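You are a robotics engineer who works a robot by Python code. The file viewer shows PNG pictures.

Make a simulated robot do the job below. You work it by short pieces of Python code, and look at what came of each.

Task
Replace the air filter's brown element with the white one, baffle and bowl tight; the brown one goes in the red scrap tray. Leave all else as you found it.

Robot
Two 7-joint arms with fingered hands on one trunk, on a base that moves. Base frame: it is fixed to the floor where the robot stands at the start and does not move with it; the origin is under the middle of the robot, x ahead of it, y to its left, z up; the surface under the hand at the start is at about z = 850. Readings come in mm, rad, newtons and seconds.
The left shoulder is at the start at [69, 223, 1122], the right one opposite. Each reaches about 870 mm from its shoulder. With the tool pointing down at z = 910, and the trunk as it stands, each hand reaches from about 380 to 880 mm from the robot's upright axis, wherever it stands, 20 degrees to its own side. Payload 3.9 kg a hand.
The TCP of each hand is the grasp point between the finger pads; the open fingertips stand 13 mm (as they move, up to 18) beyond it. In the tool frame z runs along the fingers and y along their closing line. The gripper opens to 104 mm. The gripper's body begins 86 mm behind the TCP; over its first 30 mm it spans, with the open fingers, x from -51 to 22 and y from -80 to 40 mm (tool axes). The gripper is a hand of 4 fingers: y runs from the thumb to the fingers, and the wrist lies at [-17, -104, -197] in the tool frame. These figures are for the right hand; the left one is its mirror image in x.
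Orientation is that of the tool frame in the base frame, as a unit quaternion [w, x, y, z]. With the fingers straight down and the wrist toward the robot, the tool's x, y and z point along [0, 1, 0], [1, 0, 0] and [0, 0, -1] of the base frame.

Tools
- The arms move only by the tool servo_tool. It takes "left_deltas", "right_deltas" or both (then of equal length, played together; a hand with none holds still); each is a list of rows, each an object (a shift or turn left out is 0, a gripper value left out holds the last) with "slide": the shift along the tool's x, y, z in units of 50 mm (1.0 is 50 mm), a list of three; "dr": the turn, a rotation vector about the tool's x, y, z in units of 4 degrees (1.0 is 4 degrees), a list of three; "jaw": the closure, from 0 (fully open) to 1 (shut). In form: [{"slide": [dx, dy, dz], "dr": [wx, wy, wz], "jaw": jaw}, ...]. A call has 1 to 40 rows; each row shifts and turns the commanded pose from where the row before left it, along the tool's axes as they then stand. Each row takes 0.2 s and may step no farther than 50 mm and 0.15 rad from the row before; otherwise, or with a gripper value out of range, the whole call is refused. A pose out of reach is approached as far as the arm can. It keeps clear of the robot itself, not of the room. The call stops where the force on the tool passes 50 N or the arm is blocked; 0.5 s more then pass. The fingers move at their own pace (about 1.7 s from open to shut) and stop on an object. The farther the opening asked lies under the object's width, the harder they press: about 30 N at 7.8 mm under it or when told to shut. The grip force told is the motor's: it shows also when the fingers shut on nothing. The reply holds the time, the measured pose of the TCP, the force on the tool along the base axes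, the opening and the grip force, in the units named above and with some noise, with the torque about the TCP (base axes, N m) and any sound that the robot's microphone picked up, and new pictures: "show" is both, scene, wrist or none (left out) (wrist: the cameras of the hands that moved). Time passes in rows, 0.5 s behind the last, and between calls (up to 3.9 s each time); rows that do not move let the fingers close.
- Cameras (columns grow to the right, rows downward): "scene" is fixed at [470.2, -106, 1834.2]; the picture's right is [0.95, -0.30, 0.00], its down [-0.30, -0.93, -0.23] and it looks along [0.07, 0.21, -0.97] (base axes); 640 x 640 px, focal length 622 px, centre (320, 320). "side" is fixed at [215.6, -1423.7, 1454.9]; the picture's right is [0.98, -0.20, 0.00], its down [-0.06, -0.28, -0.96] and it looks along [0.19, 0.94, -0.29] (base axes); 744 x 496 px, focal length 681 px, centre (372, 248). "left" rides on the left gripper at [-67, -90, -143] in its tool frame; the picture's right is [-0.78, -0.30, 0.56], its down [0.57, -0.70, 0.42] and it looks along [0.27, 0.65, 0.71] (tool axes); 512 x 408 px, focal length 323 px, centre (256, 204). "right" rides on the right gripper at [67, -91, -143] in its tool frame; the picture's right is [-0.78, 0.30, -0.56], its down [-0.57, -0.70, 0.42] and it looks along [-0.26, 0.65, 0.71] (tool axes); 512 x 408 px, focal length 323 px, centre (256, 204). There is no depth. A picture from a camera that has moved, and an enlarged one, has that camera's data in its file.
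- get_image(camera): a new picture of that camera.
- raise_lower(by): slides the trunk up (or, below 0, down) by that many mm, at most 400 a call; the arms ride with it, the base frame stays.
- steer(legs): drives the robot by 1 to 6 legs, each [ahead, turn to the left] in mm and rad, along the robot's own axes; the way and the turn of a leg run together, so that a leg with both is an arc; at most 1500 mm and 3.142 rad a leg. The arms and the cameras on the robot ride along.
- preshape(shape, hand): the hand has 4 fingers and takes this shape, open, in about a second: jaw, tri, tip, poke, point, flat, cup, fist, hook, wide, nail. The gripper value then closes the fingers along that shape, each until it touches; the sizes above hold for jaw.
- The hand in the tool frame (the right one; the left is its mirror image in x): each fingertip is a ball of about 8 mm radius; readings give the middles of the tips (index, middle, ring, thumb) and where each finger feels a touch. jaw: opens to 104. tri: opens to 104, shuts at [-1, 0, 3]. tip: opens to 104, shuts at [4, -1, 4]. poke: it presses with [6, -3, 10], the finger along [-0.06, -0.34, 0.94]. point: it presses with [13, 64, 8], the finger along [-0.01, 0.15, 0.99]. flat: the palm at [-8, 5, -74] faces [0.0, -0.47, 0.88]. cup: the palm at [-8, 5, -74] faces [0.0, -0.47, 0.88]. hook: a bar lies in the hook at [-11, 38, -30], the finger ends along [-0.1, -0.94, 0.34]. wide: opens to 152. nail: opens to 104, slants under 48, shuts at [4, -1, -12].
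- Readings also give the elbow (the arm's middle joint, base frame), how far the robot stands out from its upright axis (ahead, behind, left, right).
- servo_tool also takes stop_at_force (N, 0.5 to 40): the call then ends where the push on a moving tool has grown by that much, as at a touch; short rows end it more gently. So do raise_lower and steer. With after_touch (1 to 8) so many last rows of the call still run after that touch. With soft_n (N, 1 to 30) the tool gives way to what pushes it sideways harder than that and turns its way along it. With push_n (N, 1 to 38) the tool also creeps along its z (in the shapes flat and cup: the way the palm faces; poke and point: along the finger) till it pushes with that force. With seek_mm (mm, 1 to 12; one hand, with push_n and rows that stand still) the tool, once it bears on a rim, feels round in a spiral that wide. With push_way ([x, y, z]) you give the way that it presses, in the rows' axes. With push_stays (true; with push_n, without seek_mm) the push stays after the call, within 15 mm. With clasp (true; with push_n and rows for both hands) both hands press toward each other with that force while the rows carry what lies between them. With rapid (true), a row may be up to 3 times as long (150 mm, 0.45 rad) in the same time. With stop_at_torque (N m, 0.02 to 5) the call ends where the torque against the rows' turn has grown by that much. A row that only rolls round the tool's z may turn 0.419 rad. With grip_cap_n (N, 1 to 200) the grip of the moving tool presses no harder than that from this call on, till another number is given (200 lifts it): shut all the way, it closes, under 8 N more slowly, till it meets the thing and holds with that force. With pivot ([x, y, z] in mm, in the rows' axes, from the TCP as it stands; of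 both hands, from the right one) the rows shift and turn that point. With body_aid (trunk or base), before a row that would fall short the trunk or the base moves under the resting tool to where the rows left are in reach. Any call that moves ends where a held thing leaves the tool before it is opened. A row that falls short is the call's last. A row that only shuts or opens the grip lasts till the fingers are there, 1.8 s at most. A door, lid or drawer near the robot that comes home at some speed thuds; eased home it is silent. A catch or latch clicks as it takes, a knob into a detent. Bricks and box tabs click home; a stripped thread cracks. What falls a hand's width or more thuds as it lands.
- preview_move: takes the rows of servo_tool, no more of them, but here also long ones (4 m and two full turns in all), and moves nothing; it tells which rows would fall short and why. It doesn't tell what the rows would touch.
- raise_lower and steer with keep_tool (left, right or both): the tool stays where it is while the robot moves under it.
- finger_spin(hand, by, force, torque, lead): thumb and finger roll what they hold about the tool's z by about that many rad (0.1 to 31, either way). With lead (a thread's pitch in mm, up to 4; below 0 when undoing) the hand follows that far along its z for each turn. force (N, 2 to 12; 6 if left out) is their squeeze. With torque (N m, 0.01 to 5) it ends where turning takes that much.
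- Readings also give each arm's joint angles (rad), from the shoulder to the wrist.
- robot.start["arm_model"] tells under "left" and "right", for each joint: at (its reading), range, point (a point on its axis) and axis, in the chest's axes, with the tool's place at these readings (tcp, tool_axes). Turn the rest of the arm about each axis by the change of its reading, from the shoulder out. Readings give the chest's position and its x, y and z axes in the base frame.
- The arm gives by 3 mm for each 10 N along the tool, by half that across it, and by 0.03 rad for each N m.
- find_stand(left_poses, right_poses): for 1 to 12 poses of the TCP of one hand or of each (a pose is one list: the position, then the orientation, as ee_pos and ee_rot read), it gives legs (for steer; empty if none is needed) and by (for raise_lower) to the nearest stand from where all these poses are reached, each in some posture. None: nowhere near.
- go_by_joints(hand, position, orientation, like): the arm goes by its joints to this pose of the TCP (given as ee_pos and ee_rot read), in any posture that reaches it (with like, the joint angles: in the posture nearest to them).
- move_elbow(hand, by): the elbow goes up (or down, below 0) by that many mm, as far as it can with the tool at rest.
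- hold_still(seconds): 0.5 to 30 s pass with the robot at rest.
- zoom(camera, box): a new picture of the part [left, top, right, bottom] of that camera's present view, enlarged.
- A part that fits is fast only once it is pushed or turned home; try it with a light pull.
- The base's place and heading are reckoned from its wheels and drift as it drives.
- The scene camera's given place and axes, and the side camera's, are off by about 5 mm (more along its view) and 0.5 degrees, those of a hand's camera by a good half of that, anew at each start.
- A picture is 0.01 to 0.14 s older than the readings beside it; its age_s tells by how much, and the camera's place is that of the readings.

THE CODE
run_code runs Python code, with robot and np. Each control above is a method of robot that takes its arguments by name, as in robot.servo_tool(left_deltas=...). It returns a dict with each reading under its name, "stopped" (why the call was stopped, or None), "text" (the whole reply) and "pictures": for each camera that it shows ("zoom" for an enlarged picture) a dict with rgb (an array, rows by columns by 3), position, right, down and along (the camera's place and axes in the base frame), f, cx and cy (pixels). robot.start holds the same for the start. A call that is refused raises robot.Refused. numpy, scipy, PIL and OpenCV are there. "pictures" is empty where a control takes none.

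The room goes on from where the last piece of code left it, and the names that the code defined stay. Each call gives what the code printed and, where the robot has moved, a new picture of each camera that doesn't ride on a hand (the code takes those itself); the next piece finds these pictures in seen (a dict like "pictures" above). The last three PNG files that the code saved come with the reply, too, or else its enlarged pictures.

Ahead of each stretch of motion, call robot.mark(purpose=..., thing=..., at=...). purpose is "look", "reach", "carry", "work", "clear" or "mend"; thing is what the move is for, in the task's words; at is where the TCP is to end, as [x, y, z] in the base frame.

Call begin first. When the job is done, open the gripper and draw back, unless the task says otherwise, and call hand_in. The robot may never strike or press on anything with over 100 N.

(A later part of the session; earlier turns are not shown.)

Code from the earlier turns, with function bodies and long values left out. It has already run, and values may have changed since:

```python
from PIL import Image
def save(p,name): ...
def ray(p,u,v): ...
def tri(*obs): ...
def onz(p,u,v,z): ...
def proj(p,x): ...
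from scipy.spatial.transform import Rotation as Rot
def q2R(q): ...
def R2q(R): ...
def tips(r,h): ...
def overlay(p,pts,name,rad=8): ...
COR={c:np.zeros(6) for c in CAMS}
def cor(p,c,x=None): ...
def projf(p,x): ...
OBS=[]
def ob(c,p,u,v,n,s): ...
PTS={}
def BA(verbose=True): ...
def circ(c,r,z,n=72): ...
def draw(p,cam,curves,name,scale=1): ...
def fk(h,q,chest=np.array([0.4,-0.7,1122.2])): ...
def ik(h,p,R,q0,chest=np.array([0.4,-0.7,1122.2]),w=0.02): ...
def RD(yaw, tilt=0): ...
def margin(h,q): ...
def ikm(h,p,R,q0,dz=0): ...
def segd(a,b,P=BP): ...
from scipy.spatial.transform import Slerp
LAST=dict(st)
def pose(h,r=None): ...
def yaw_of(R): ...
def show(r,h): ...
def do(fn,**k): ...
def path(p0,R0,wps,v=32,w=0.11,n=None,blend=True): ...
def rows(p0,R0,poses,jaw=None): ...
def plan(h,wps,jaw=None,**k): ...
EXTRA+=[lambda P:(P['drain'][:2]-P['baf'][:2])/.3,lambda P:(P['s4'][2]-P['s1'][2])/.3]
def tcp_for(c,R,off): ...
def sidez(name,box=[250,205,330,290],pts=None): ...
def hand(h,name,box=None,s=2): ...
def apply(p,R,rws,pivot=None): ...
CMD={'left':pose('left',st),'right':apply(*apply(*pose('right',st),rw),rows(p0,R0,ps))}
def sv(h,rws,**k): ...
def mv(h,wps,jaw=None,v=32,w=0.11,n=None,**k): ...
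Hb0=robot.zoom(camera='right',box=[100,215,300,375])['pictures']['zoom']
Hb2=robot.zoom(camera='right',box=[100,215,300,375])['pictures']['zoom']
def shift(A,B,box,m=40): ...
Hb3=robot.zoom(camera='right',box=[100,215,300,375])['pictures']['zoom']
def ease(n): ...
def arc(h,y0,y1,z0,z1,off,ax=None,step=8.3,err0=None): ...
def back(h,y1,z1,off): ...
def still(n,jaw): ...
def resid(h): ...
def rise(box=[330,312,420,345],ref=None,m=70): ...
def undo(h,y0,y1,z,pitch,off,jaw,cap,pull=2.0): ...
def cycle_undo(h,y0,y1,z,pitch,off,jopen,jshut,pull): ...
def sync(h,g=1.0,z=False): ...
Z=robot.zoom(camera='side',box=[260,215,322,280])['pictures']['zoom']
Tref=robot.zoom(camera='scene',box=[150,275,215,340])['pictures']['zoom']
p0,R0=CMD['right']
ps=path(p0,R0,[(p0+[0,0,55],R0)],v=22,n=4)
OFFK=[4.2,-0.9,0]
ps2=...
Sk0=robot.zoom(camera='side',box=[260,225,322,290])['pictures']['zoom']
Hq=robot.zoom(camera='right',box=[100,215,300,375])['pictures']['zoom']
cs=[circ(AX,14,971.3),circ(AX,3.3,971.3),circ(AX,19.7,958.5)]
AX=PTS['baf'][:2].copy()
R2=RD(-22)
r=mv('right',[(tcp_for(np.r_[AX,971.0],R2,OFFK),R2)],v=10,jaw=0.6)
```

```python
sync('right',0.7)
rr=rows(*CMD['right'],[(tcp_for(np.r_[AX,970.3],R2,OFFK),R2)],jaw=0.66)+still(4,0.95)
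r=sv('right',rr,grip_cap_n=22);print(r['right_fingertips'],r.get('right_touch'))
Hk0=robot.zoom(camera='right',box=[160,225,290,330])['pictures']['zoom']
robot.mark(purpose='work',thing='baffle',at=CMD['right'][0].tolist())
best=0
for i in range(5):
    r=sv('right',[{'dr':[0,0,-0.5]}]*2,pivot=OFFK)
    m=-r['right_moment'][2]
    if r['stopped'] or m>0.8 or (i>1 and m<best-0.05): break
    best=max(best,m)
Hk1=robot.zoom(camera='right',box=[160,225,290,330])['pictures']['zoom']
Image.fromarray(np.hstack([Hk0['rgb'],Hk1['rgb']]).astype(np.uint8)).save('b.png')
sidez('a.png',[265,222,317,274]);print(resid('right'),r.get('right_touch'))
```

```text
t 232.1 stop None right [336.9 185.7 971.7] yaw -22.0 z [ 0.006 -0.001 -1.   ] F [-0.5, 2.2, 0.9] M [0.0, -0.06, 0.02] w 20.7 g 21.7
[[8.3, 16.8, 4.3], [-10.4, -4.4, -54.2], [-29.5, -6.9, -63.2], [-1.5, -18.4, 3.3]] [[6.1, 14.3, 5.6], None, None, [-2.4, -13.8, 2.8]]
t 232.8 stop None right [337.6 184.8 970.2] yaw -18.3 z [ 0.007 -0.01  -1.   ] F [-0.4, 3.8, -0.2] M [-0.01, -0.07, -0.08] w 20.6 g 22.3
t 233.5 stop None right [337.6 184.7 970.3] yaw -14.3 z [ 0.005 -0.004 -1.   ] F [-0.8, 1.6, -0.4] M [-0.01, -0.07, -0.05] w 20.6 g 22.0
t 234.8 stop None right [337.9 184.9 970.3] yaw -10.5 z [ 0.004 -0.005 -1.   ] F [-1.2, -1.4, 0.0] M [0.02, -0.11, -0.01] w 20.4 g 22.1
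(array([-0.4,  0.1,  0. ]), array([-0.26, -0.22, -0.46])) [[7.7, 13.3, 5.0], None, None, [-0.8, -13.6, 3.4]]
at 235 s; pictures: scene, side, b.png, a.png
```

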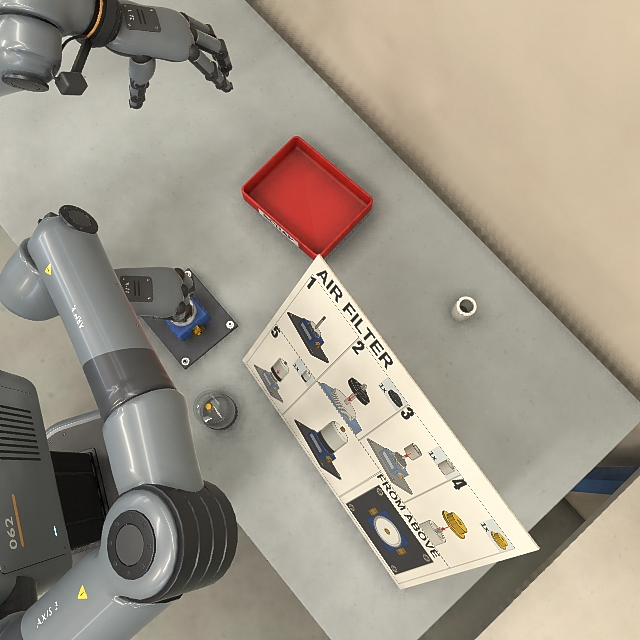

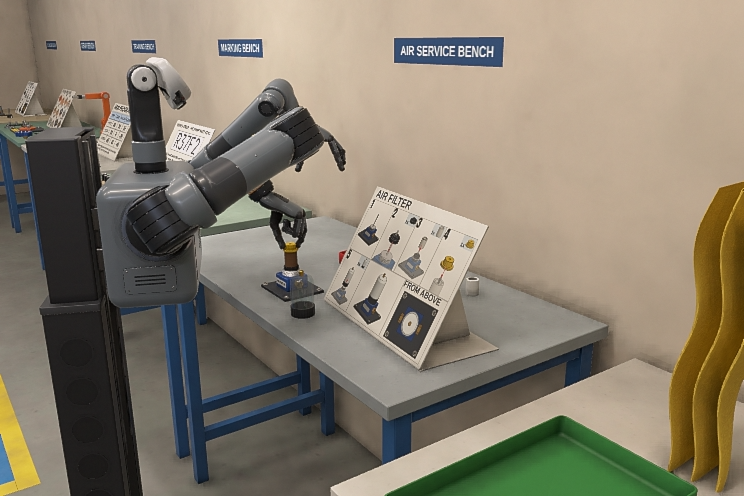

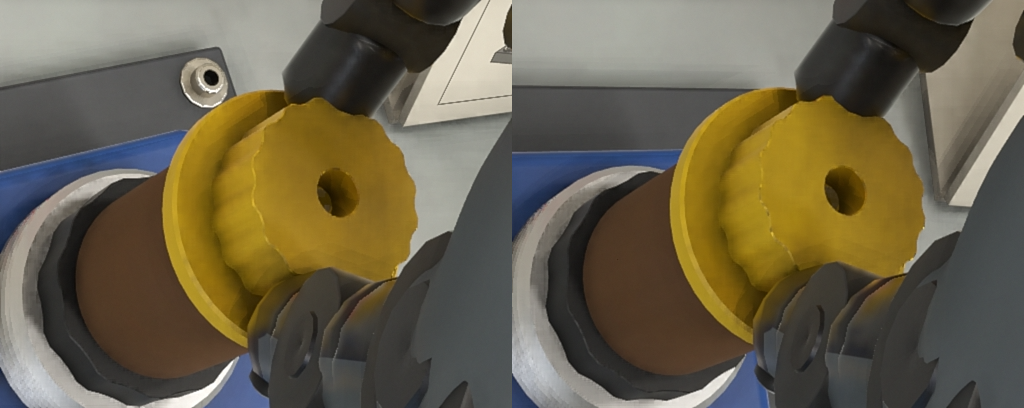

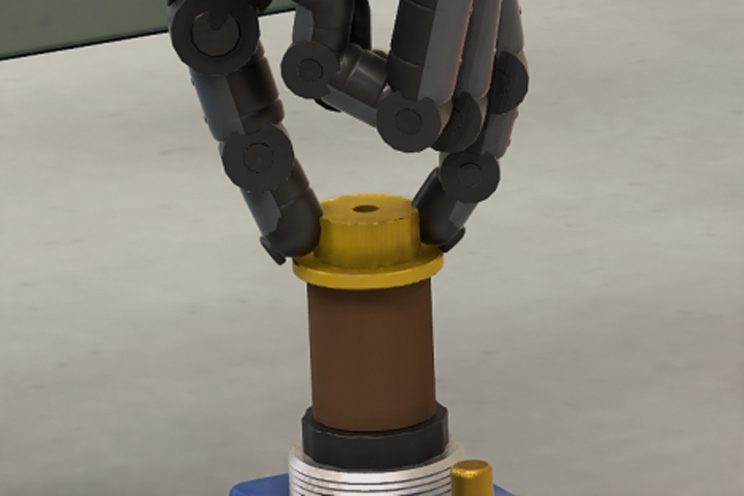

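```python
def prow(h,y1,z1,off,step=8.4,jaw=None,ax=None,start=None,pull=0,e=True):
    """rows about the pivot 'off' from the commanded pose to yaw y1, pivot on the axis at TCP height z1"""
    ax=AX if ax is None else ax
    p0,R0=start or CMD[h];c0=p0+R0@np.array(off);y0=yaw_of(R0);R1=RD(y1);c1=np.r_[ax,z1]
    n=2
    while (np.diff(np.r_[0,ease(n)])*abs(y1-y0)).max()>step: n+=1
    sl=Slerp([0,1],Rot.from_matrix([R0,R1]));U=np.minimum(ease(n),1)
    ps=[(c0+(c1-c0)*u,sl(u).as_matrix()) for u in U]
    if pull:
        for i,f in zip([-3,-2,-1],[.33,.67,1]): ps[i]=(ps[i][0]+[0,0,pull*f],ps[i][1])
    return rows(c0,R0,ps,jaw)
def syncF(h,g=0.6):
    F=np.array(LAST[h+'_wrist_force']);d=pose(h)[0]-0.15*F-CMD[h][0];d[2]=0
    CMD[h]=(CMD[h][0]+g*d,CMD[h][1])
def cyc(h,y0,y1,z0,z1,off,jopen,jshut,pull=0,sb=8.4,sf=8.4,nclose=3):
    a=still(2,jopen)+prow(h,y0,z0,off,sb,jopen);s=apply(*CMD[h],a,off)
    return a+still(nclose,jshut)+prow(h,y1,z1,off,sf,start=s,pull=pull)
KB=[300,192,400,212]
r=sv('right',prow('right',70,970.5,OFFK),pivot=OFFK,grip_cap_n=10);print(resid('right'));tk=92;hk=0.25
for i in range(3):
    syncF('right')
    r=sv('right',cyc('right',-30,70,970.2+hk,970.2+hk+0.28,OFFK,0.6,0.86),pivot=OFFK);tk+=100;hk+=0.28
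    print(resid('right'),r['right_joint angles'])
    if r['stopped']: break
Sk1=robot.zoom(camera='side',box=[260,225,322,290])['pictures']['zoom']
Image.fromarray(np.hstack([Sk0['rgb'],Sk1['rgb']]).astype(np.uint8)).save('a.png')
print(shift(Sk0,Sk1,[395,170,436,208],40),shift(Sk0,Sk1,[340,198,420,215],40))
```

```text
t 237.6 stop None right [341.1 187.3 970.7] yaw 69.6 z [ 0.006 -0.009 -1.   ] F [0.2, -0.5, -1.2] M [-0.02, 0.01, -0.04] w 20.9 g 10.2
(array([-1.3, -1.2,  0.2]), array([-0.53, -0.37, -0.39]))
t 246.5 stop None right [343.7 188.8 971.7] yaw 69.9 z [ 0.009 -0.004 -1.   ] F [-2.8, -1.1, 0.5] M [0.0, -0.03, -0.03] w 23.7 g 10.2
(array([1.3, 0.3, 1. ]), array([-0.21, -0.54, -0.15])) [1.819, 0.6, -1.412, 1.871, -1.609, 0.838, -2.608]
t 255.2 stop None right [341.2 187.6 971.6] yaw 69.7 z [ 0.009 -0.006 -1.   ] F [-1.4, -2.6, -0.3] M [-0.01, -0.02, -0.03] w 24.7 g 10.1
(array([-1.2, -0.9,  0.6]), array([-0.33, -0.52, -0.28])) [1.831, 0.6, -1.419, 1.873, -1.606, 0.834, -2.597]
t 264.2 stop None right [341.  187.8 971.5] yaw 69.7 z [ 0.01  -0.002 -1.   ] F [-1.7, -1.6, 1.2] M [0.01, -0.01, 0.02] w 23.5 g 10.1
(array([-1.4, -0.7,  0.2]), array([-0.1 , -0.56, -0.28])) [1.812, 0.6, -1.403, 1.878, -1.623, 0.845, -2.595]
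(np.float64(-0.09), np.float64(-2.79), 0.94) (np.float64(-0.99), np.float64(-2.27), 0.69)
at 264 s; pictures: scene, side, a.png
```

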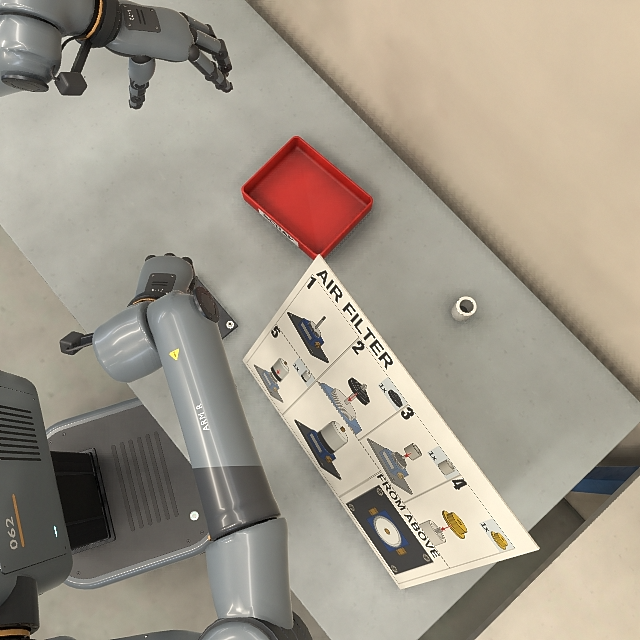

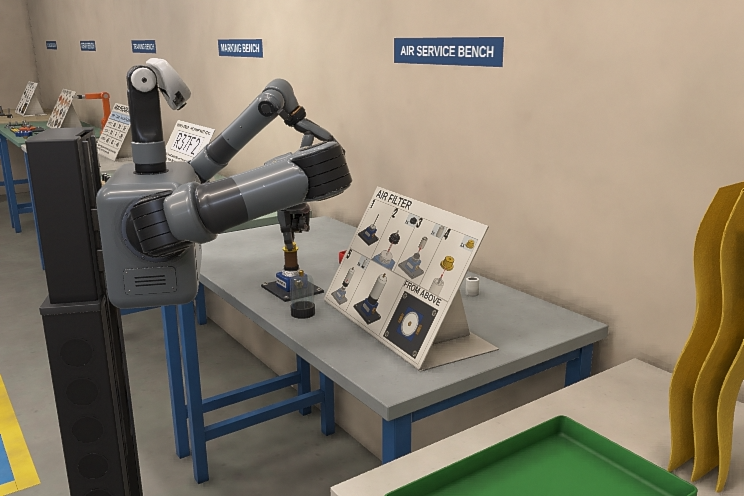

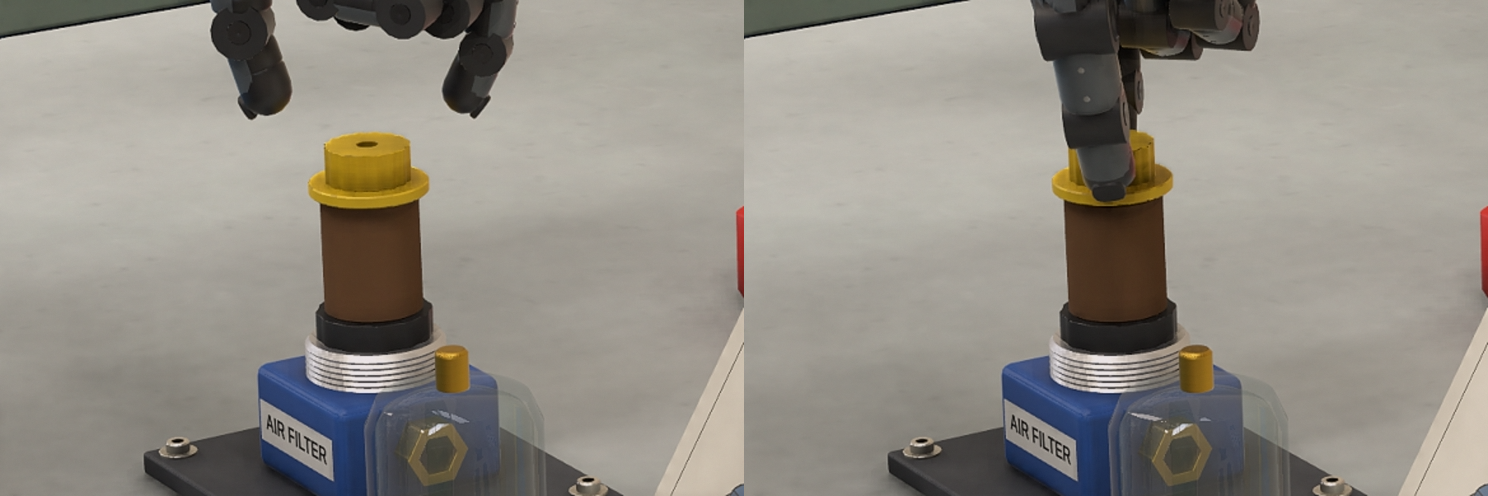

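```python
KBOX=[395,170,436,208]
hk=0.93;hist=[]
def loop_undo(n,pit):
    global hk,tk,Z
    for i in range(n):
        syncF('right')
        d=pit*100/360
        r=sv('right',cyc('right',-30,70,969.6+hk,969.6+hk+d,OFFK,0.61,0.86,pull=3.3,nclose=4),pivot=OFFK);tk+=100
        Z,hh,s=rise(KBOX,Sk0,60);hist.append((tk,hh));print('  turned',tk,'expect %.2f'%(hk+d),'seen',hh,s,resid('right')[0])
        if r['stopped'] or abs(hh-hk-d)>0.5 or r['right_wrist_force'][2]>-1.0: return False
        hk=hh
    return True
print(loop_undo(8,0.9));save(Z,'a.png');hand('right','b.png',[160,225,290,330]);
```

```text
t 272.9 stop None right [340.6 188.7 972.2] yaw 69.6 z [ 0.001 -0.006 -1.   ] F [-3.4, 0.2, -3.0] M [0.0, -0.03, -0.01] w 24.2 g 9.5
  turned 492 expect 1.18 seen 1.2 (np.float64(-0.02), np.float64(-3.58), 0.94) [-1.8  0.2 -1.9]
t 282.4 stop None right [343.1 188.1 971.3] yaw 69.7 z [ 0.003 -0.005 -1.   ] F [-3.9, 0.0, -3.0] M [0.04, -0.01, -0.03] w 23.6 g 10.1
  turned 592 expect 1.45 seen 1.48 (np.float64(-0.37), np.float64(-4.43), 0.93) [ 0.7 -0.4 -3.1]
t 291.8 stop None right [342.7 189.1 971.4] yaw 69.7 z [ 0.01  0.   -1.  ] F [-1.8, 0.1, -3.8] M [0.04, -0.03, -0.01] w 23.5 g 9.8
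  turned 692 expect 1.73 seen 1.75 (np.float64(-0.3), np.float64(-5.23), 0.94) [ 0.3  0.6 -3.2]
t 301.2 stop None right [341.4 189.  972.2] yaw 69.7 z [ 0.005 -0.005 -1.   ] F [-3.7, 0.3, -2.2] M [0.16, -0.01, -0.01] w 19.3 g 9.7
  turned 792 expect 2.00 seen 2.01 (np.float64(-0.22), np.float64(-6.01), 0.94) [-1.   0.5 -2.7]
t 309.9 stop None right [341.6 188.5 971.9] yaw 69.8 z [ 0.002 -0.002 -1.   ] F [-3.2, -0.2, -0.2] M [0.1, 0.02, 0.0] w 20.6 g 10.1
  turned 892 expect 2.26 seen 2.28 (np.float64(-0.22), np.float64(-6.82), 0.94) [-0.8  0.  -3.3]
False
at 310 s; pictures: scene, side, a.png, b.png
```

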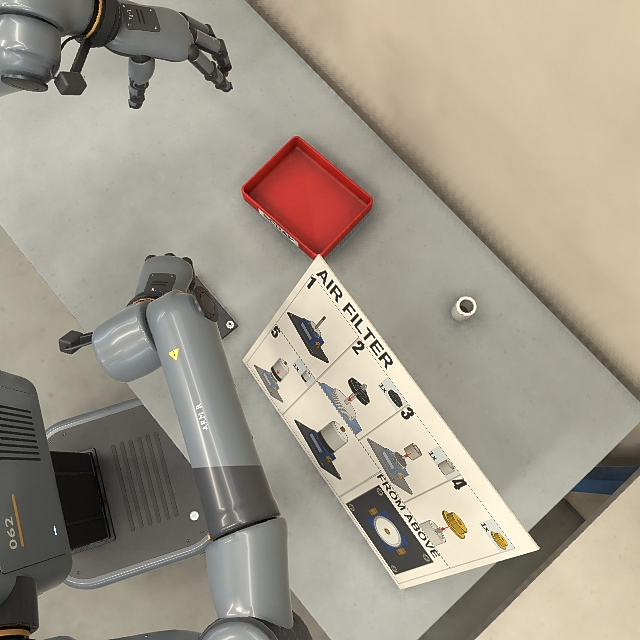

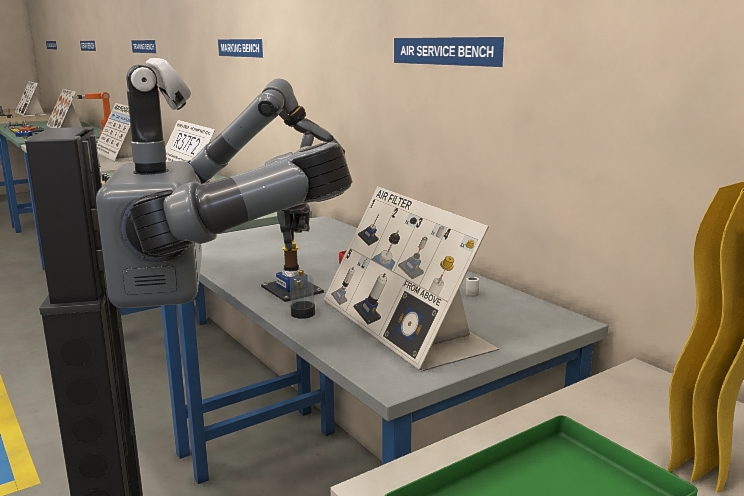

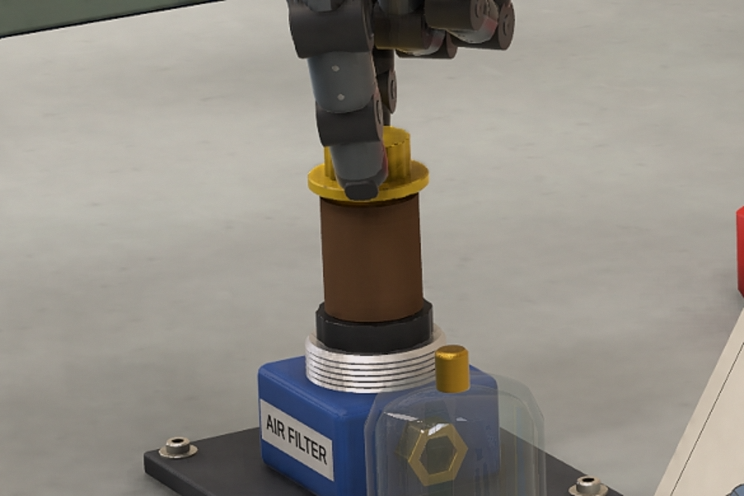

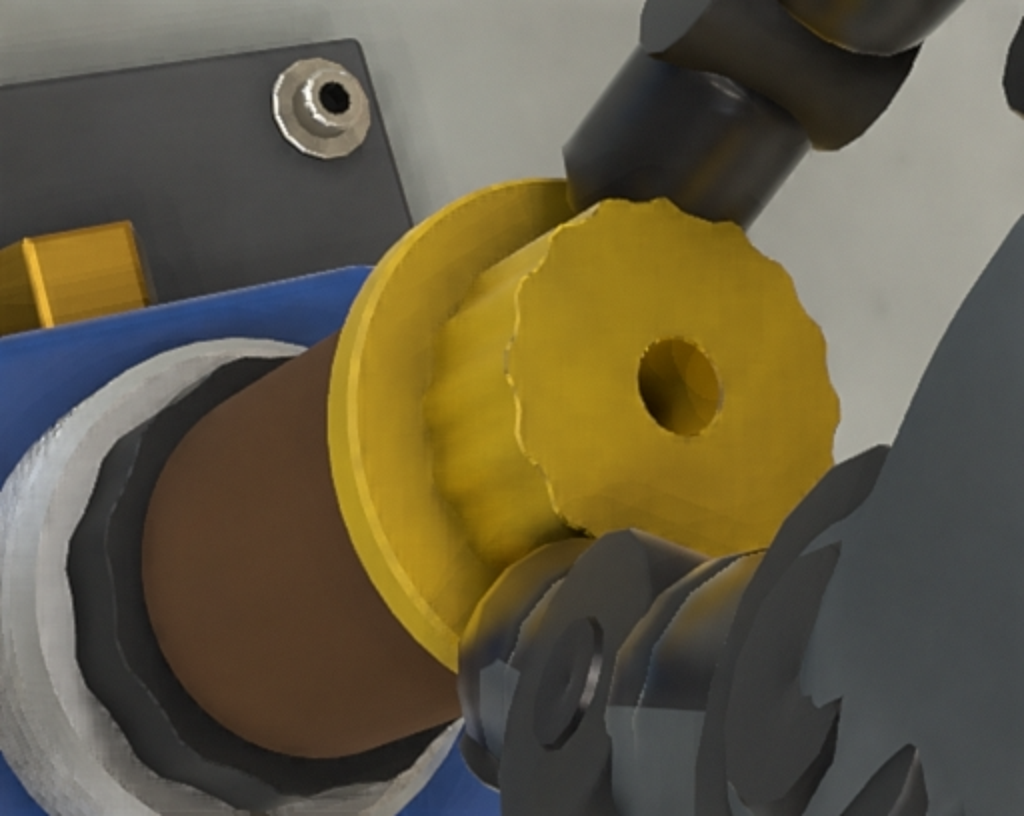

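```python
hk=2.28
def syncZ(h,lag,g=0.7):
    F=np.array(LAST[h+'_wrist_force']);d=pose(h)[0][2]-0.25*F[2]+lag-CMD[h][0][2]
    CMD[h]=(CMD[h][0]+[0,0,g*d],CMD[h][1])
AX=AX+[-0.3,0]
def loop_undo(n,pit):
    global hk,tk,Z
    for i in range(n):
        syncF('right');syncZ('right',0.6,0.8)
        d=pit*100/360
        r=sv('right',cyc('right',-30,70,970.0+hk,970.0+hk+d,OFFK,0.61,0.86,pull=3.0,nclose=4),pivot=OFFK);tk+=100
        Z,hh,s=rise(KBOX,Sk0,60);hist.append((tk,hh));print('  turned',tk,'expect %.2f'%(hk+d),'seen',hh,s[2],resid('right')[0])
        if r['stopped'] or abs(hh-hk-d)>0.3 or r['right_wrist_force'][2]>-1.0: return False
        hk=hh
    return True
print(loop_undo(10,1.0));save(Z,'a.png');hand('right','b.png',[160,225,290,330]);
```

```text
t 318.9 stop None right [343.3 188.6 972.3] yaw 70.0 z [ 0.006 -0.003 -1.   ] F [-2.9, 1.0, -2.6] M [0.09, -0.01, -0.03] w 22.7 g 9.9
  turned 992 expect 2.56 seen 2.56 0.94 [ 1.2  0.1 -3.3]
t 328.1 stop None right [342.6 189.7 973.9] yaw 69.9 z [ 0.007 -0.005 -1.   ] F [-0.4, 0.6, -6.9] M [0.03, 0.0, -0.04] w 23.4 g 10.2
  turned 1092 expect 2.84 seen 2.87 0.94 [ 0.5  1.2 -1.9]
t 337.3 stop None right [341.1 189.1 973.4] yaw 69.8 z [ 0.007 -0.007 -1.   ] F [-0.5, -0.1, -2.7] M [0.02, -0.02, -0.03] w 25.0 g 10.6
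  turned 1192 expect 3.15 seen 3.04 0.94 [-1.   0.6 -2.7]
t 346.2 stop None right [343.1 187.1 975.3] yaw 69.9 z [ 0.004 -0.003 -1.   ] F [-1.4, -0.6, -6.3] M [0.0, -0.06, -0.02] w 24.2 g 10.0
  turned 1292 expect 3.32 seen 3.34 0.94 [ 1.  -1.4 -1. ]
t 355.8 stop None right [341.8 187.2 974. ] yaw 69.9 z [ 0.004 -0.001 -1.   ] F [2.3, -2.9, -3.0] M [0.04, -0.03, 0.01] w 24.0 g 10.2
  turned 1392 expect 3.62 seen 3.63 0.95 [-0.3 -1.3 -2.6]
t 366.0 stop None right [341.  189.3 975.5] yaw 69.9 z [ 0.004 -0.003 -1.   ] F [-0.9, -0.7, -0.1] M [0.01, -0.01, -0.02] w 24.0 g 10.5
  turned 1492 expect 3.91 seen 5.6 0.9 [-1.1  0.8 -1.4]
False
at 366 s; pictures: scene, side, a.png, b.png
```

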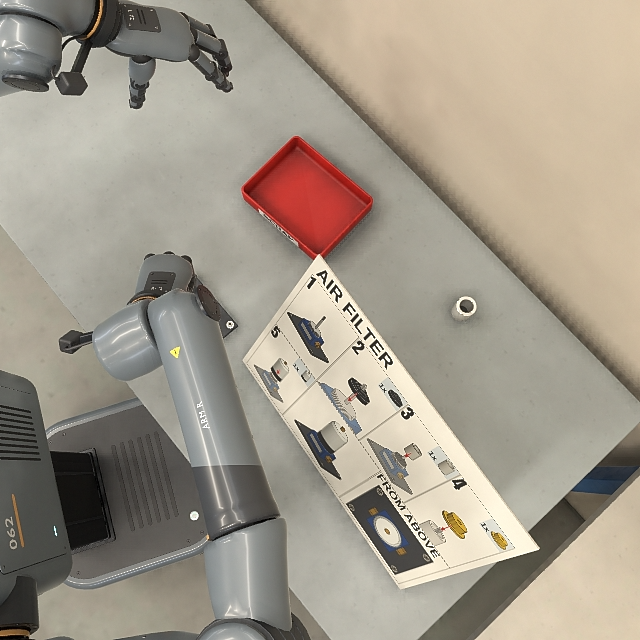

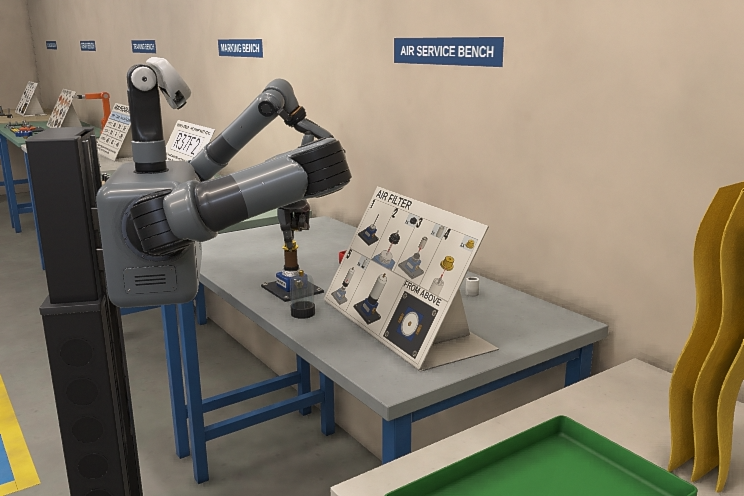

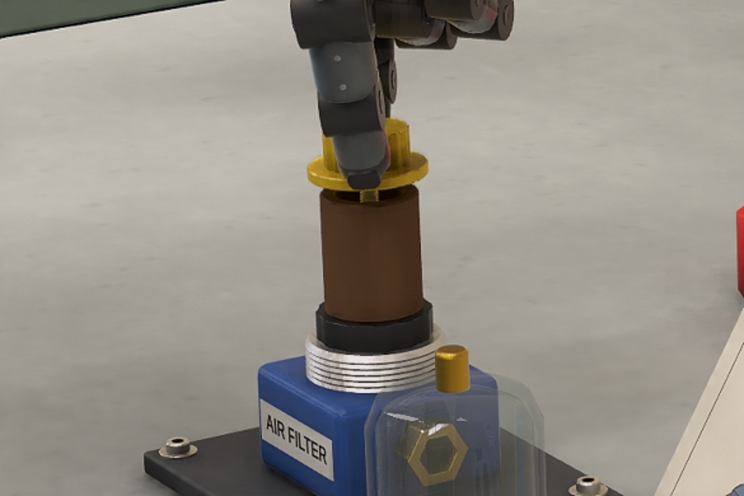

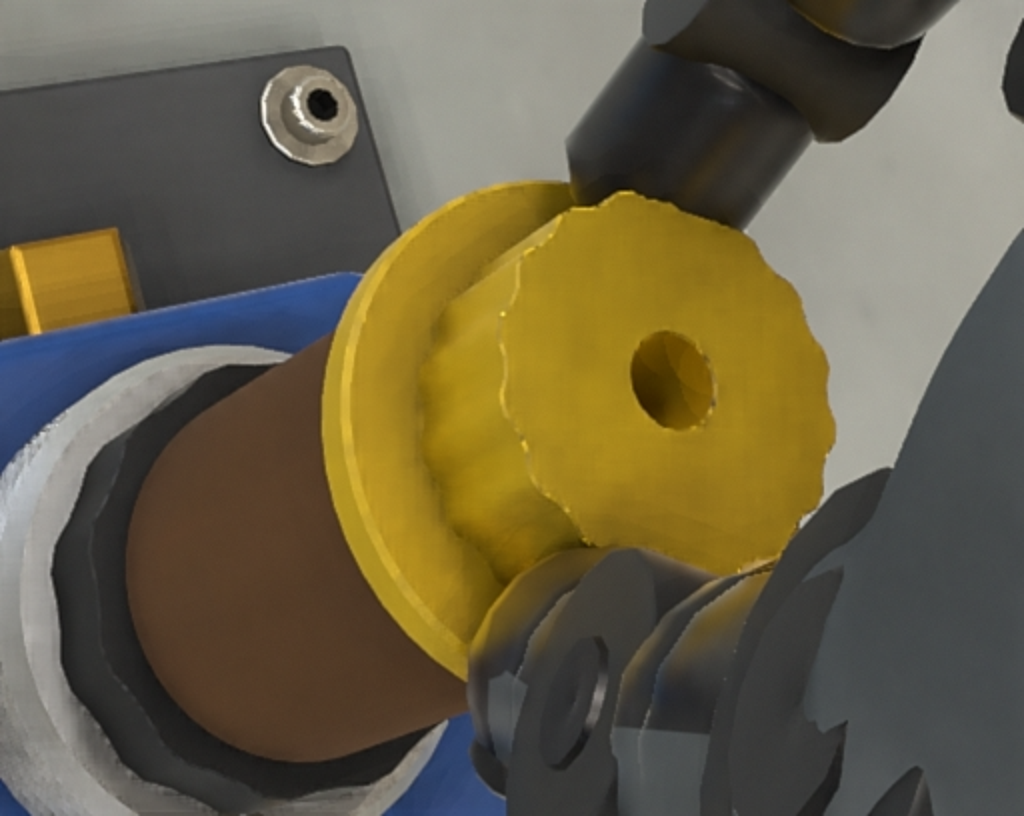

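```python
KPOSE=pose('right');KREF=robot.zoom(camera='right',box=[160,225,290,330])['pictures']['zoom'];KSIDE=robot.zoom(camera='side',box=[260,225,322,290])['pictures']['zoom']
KTIPS=LAST['right_fingertips'];print(KPOSE[0],KTIPS,LAST['right_touch'])
OFFL=[-4.2,-0.9,3.7];TILT=30
def LP(c,yaw): R=RD(yaw,TILT);return (tcp_for(c,R,OFFL),R)
WH=PTS['wt'][:2].copy();TRAY=np.array([574.,317.])
pl0,Rl0=pose('left')
seq=[LP([400,300,1060],-45),LP(np.r_[AX,1010],-80),LP(np.r_[AX,946],-80),LP(np.r_[AX,1010],-80),LP([480,270,1000],-62),LP(np.r_[TRAY,884],-50),LP(np.r_[TRAY,950],-50),LP([690,200,960],-28),LP(np.r_[WH,930],-10),LP(np.r_[WH,881],-10),LP(np.r_[WH,940],-10),LP([660,230,1000],-30),LP([480,250,1020],-60),LP(np.r_[AX,1010],-80),LP(np.r_[AX,946],-80)]
print(robot.preview_move(left_deltas=rows(pl0,Rl0,seq))['text'])
q=np.array(LAST['left_joint angles'])
for p,R in seq:
    q,e,el,wr=ikm('left',p,R,q);print(p.round(),round(e,2),q.round(2),margin('left',q).min().round(2),el.round(),wr.round(),round(segd(el,wr)))
```

```text
[341.  189.3 975.5] [[7.8, 18.5, 4.6], [-11.1, -2.1, -57.2], [-29.6, -5.4, -63.0], [-0.5, -19.8, 3.3]] [[8.4, 13.3, 5.2], None, None, [-0.2, -14.2, 3.2]]
every row is in reach
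left fingertips at the last pose, as now bent (base frame): [[342.0, 130.0, 951.0], [362.0, 133.0, 939.0], [384.0, 137.0, 930.0], [333.0, 249.0, 947.0]]
[ 405.  303. 1061.] 0.0 [-0.14  1.5   0.56  2.01  2.34 -1.47 -0.09] 0.5 [  80.  512. 1116.] [ 410.  457. 1223.] 361
[ 343.  189. 1011.] 0.0 [ 0.37  1.43 -0.04  2.23  2.41 -1.52 -0.3 ] 0.29 [ 151.  502. 1100.] [ 436.  312. 1173.] 212
[343. 189. 947.] 0.0 [ 0.3   1.43 -0.16  2.25  2.3  -1.42 -0.41] 0.27 [ 142.  503. 1092.] [ 436.  312. 1109.] 202
[ 343.  189. 1011.] 0.0 [ 0.37  1.43 -0.04  2.23  2.41 -1.52 -0.3 ] 0.29 [ 151.  502. 1101.] [ 436.  312. 1173.] 212
[ 485.  272. 1001.] 0.0 [ 0.74  1.43 -0.47  1.71  2.33 -1.5  -0.41] 0.5 [ 194.  490. 1125.] [ 536.  417. 1163.] 280
[579. 320. 885.] 0.0 [ 0.83  1.18 -0.69  1.25  2.14 -1.41 -0.58] 0.6 [ 248.  456. 1080.] [ 598.  472. 1047.] 334
[579. 320. 951.] 0.0 [ 0.99  1.29 -0.81  1.28  2.27 -1.43 -0.53] 0.58 [ 247.  462. 1123.] [ 598.  472. 1113.] 330
[693. 204. 961.] 0.0 [ 1.18  1.05 -0.95  1.24  2.01 -1.06 -0.02] 0.85 [ 307.  411. 1120.] [ 654.  353. 1123.] 227
[770.  69. 931.] 0.0 [ 1.31  0.73 -1.16  1.12  1.61 -0.76  0.57] 1.08 [ 359.  325. 1109.] [ 687.  198. 1093.] 105
[770.  69. 882.] 0.0 [ 1.25  0.68 -1.18  1.07  1.6  -0.69  0.53] 1.03 [ 358.  318. 1088.] [ 687.  198. 1044.] 114
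[770.  69. 941.] 0.0 [ 1.33  0.73 -1.15  1.12  1.61 -0.77  0.58] 1.09 [ 359.  326. 1114.] [ 687.  198. 1103.] 104
[ 664.  234. 1001.] 0.0 [ 1.14  1.17 -0.85  1.34  2.04 -1.16 -0.02] 0.82 [ 282.  436. 1131.] [ 630.  384. 1163.] 256
[ 485.  252. 1021.] 0.0 [ 0.75  1.43 -0.43  1.76  2.32 -1.48 -0.31] 0.53 [ 196.  489. 1127.] [ 531.  399. 1183.] 267
[ 343.  189. 1011.] 0.0 [ 0.37  1.43 -0.04  2.22  2.41 -1.52 -0.3 ] 0.29 [ 151.  502. 1101.] [ 436.  312. 1173.] 212
[343. 189. 947.] 0.0 [ 0.3   1.43 -0.16  2.25  2.3  -1.42 -0.41] 0.27 [ 142.  503. 1092.] [ 436.  312. 1109.] 202
at 366 s; pictures: scene, side, 148_zoom.png, 149_zoom.png
```

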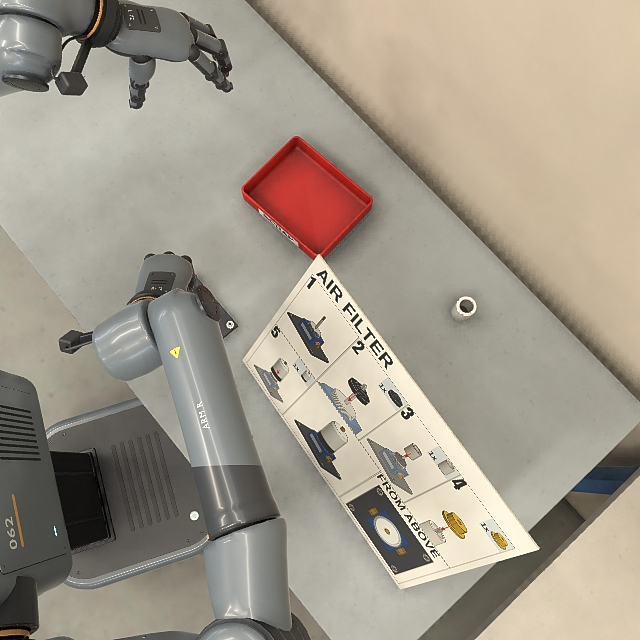

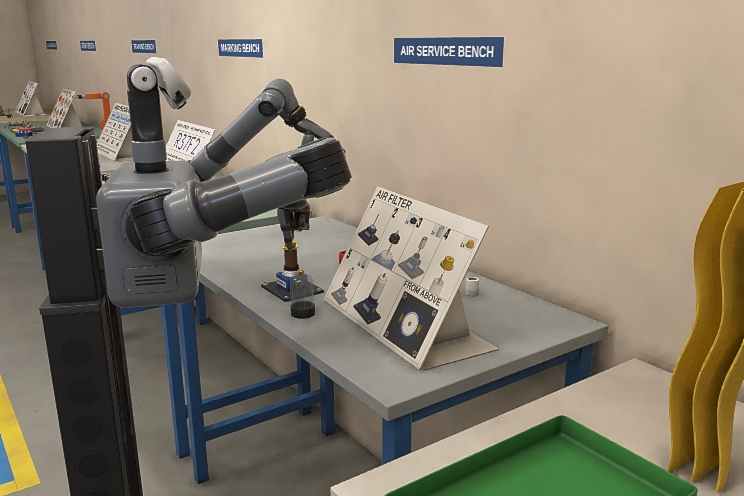

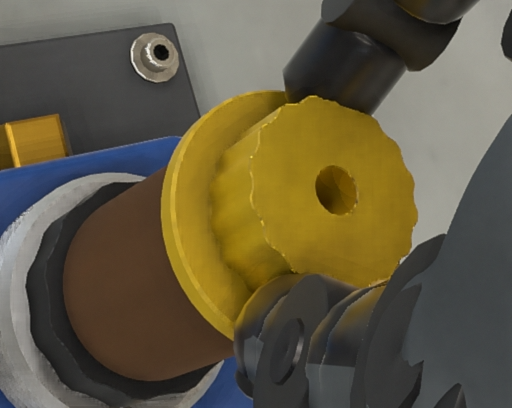

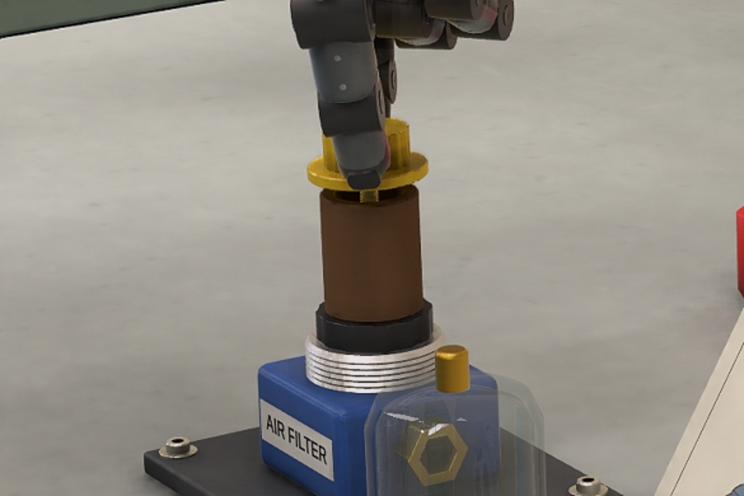

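```python
r=do('preshape',shape='tip',hand='left');print(r['left_fingertips'])
CMD['left']=pose('left');sync('right',0.6);syncZ('right',0.6)
WAIT=(np.array([350.,10,1085]),RD(45))
robot.mark(purpose='carry',thing='baffle',at=WAIT[0].tolist())
p0,R0=CMD['right']
r=mv('right',[(p0+[0,0,22],R0)],v=9,n=4)
robot.mark(purpose='reach',thing='brown element',at=LP(np.r_[AX,946],-80)[0].tolist())
psR=path(*CMD['right'],[([343,150,1030],RD(64)),WAIT],v=30)
psL=path(*CMD['left'],[LP([410,320,1075],-42),LP([350,215,1015],-74),LP(np.r_[AX,992],-80)],v=28,w=0.11,n=17)
psR+=[psR[-1]]*(len(psL)-len(psR))
rR=rows(*CMD['right'],psR);rL=rows(*CMD['left'],psL,jaw=[0]*8+[0.42]*9)
pv=robot.preview_move(left_deltas=rL,right_deltas=rR)['text'];print(len(psL),pv)
if pv.startswith('every row'):
    r=do('servo_tool',left_deltas=rL,right_deltas=rR);CMD['right']=psR[-1];CMD['left']=psL[-1]
    show(r,'left');show(r,'right');print(resid('left'),resid('right'),r['left_elbow'],r['left_joint angles'],r['left_fingertips'])
    Se0=robot.zoom(camera='side',box=[260,225,322,290])['pictures']['zoom']
    HL=robot.zoom(camera='left',box=[200,215,400,375])['pictures']['zoom']
    cs=[circ(AX,16,955.7),circ(AX,3,961),circ(AX,10.5,955.7)]
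    draw(Se0,'side',cs,'a.png',1.5);draw(HL,'left',cs,'b.png',2)
```

```text
[[-12.0, 57.8, 2.6], [10.9, -2.5, -45.1], [30.5, -7.0, -50.0], [-0.2, -59.9, 1.1]]
t 368.0 stop None right [341.4 186.5 998.4] yaw 69.7 z [ 0.004 -0.003 -1.   ] F [0.7, 0.2, 0.3] M [0.04, 0.01, 0.01] w 24.0 g 9.8
17 every row is in reach
left fingertips at the last pose, as now bent (base frame): [[341.0, 132.0, 997.0], [374.0, 200.0, 1028.0], [394.0, 207.0, 1025.0], [332.0, 250.0, 993.0]]
right fingertips at the last pose, as now bent (base frame): [[356.0, 29.0, 1080.0], [355.0, 1.0, 1142.0], [366.0, -14.0, 1149.0], [335.0, -5.0, 1081.0]]
t 371.7 stop None left [342.9 190.2 991.7] yaw -80.3 z [-0.491 -0.083 -0.867] F [0.2, 0.8, -0.2] M [0.02, 0.04, 0.0] w 60.2 g 0.1
t 371.7 stop None right [ 347.3    8.6 1083.7] yaw 44.6 z [ 0.005 -0.004 -1.   ] F [-0.2, 0.0, 0.6] M [0.0, 0.0, -0.02] w 23.8 g 9.8
(array([-0.5,  1.1, -1.4]), array([ 0.12, -0.1 , -0.29])) (array([-2.7, -1.4, -1.3]), array([-0.24, -0.27, -0.39])) [160.1, 476.2, 1009.4] [0.283, 1.093, 0.094, 2.255, 2.183, -1.735, -0.162] [[-11.0, 37.2, 4.1], [11.0, -3.7, -46.5], [30.1, -7.0, -53.9], [0.2, -38.9, 3.2]]
at 372 s; pictures: scene, side, a.png, b.png
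```

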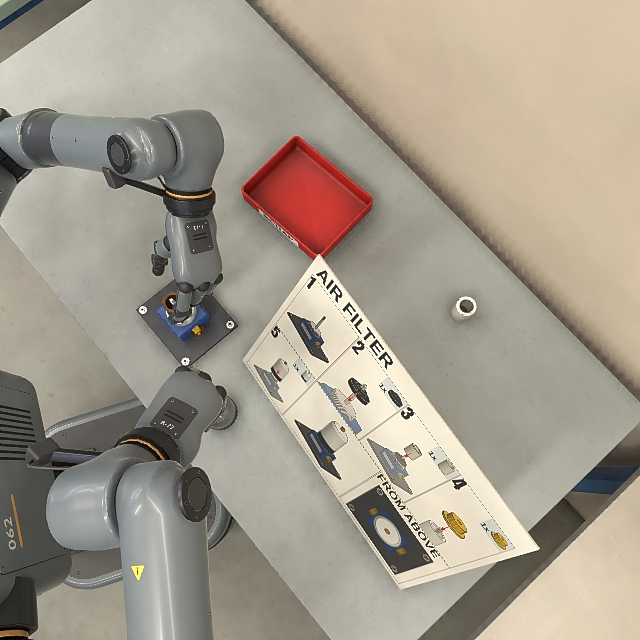

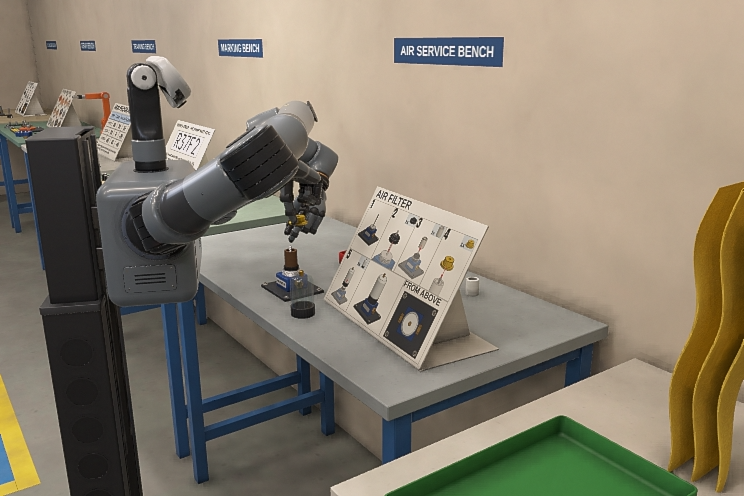

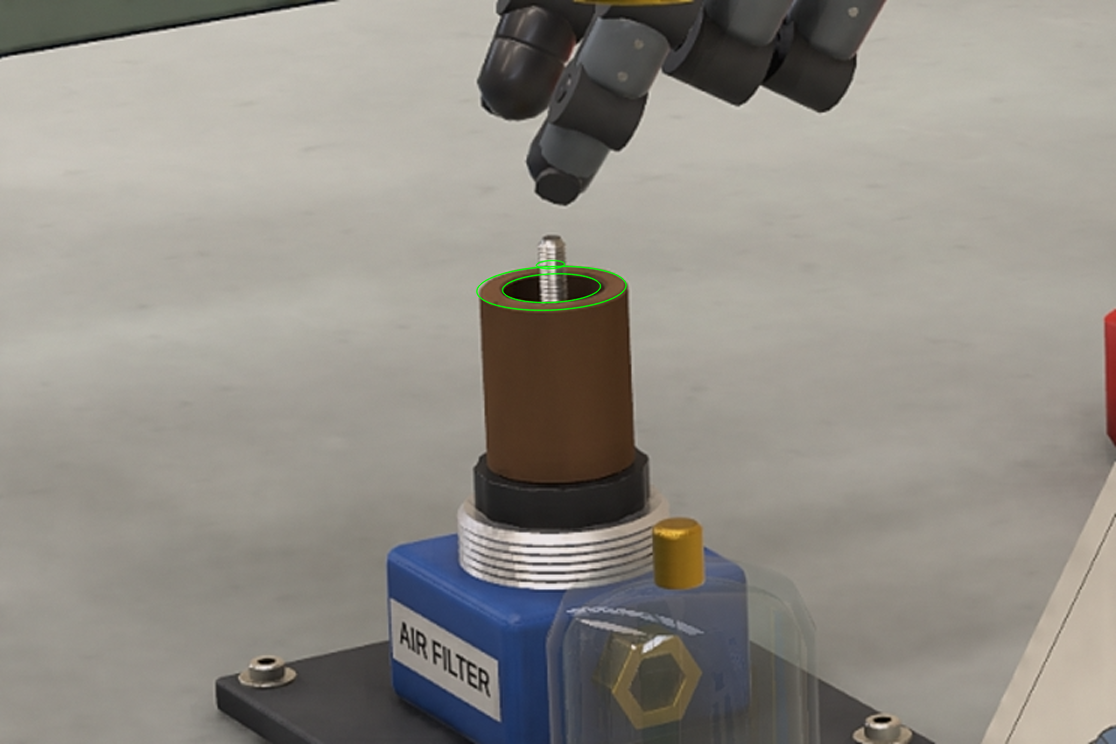

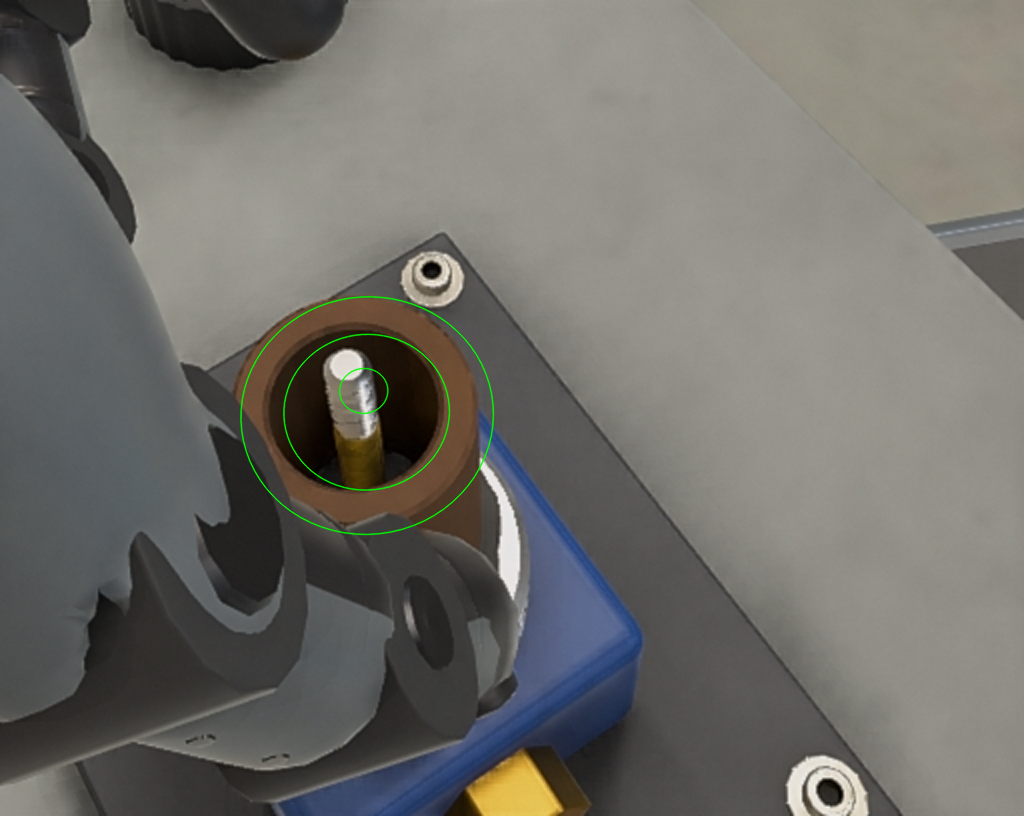

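```python
ob('left',HL,431/2,270/2,'s1',2);ob('left',HL,829/2,793/2,'s3',2);ob('left',HL,346/2,364/2,'stud',2);ob('side',Se0,551/1.5,238/1.5,'stud',1.5)
EXTRA+=[lambda P:(P['stud'][:2]-P['baf'][:2])/.2]
BA(False);print(PTS['stud'],PTS['baf'],PTS['wt'],COR['left'])
AX=PTS['baf'][:2].copy()
sync('left',0.6,z=True)
r=mv('left',[LP(np.r_[AX,946.5],-80)],v=16,jaw=0.52);print(resid('left'),r['left_fingertips'])
sync('left',0.5)
r=sv('left',rows(*CMD['left'],[LP(np.r_[AX,946.5],-80)],jaw=0.6)+still(4,0.85),grip_cap_n=8);print(resid('left'),r['left_fingertips'],r.get('left_touch'))
BRPOSE=pose('left')
sidez('a.png',[260,225,322,290]);BRH=hand('left','b.png',[200,215,400,375])
```

```text
[338.38910182 188.81104463 967.0527341 ] [338.31222686 188.81794243 971.73960282] [768.34192274  63.28937155 890.68040111] [ 0.6181369  -0.66635702 -1.69975567  0.00210732  0.00185189 -0.00343558]
t 373.0 stop None left [343.5 189.3 949.6] yaw -80.2 z [-0.491 -0.085 -0.867] F [-0.2, 0.1, 0.5] M [0.02, 0.02, 0.01] w 49.0 g 0.1
(array([-0.4,  0.4,  2. ]), array([ 0.04, -0.11, -0.15])) [[-10.2, 32.3, 4.0], [11.0, -3.7, -46.5], [29.9, -6.9, -52.8], [0.1, -33.4, 2.5]]
t 375.3 stop None left [343.6 189.2 949.9] yaw -80.2 z [-0.491 -0.085 -0.867] F [0.0, -0.9, 0.1] M [0.0, -0.02, 0.01] w 27.3 g 7.7
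(array([-0.3,  0.3,  2.3]), array([ 0.04, -0.11, -0.15])) [[-9.6, 19.8, 3.9], [11.4, -3.2, -54.3], [29.8, -7.4, -62.8], [1.3, -21.7, 2.6]] [[-8.4, 14.2, 3.8], None, None, [0.5, -14.4, 2.0]]
at 375 s; pictures: scene, side, a.png, b.png
```

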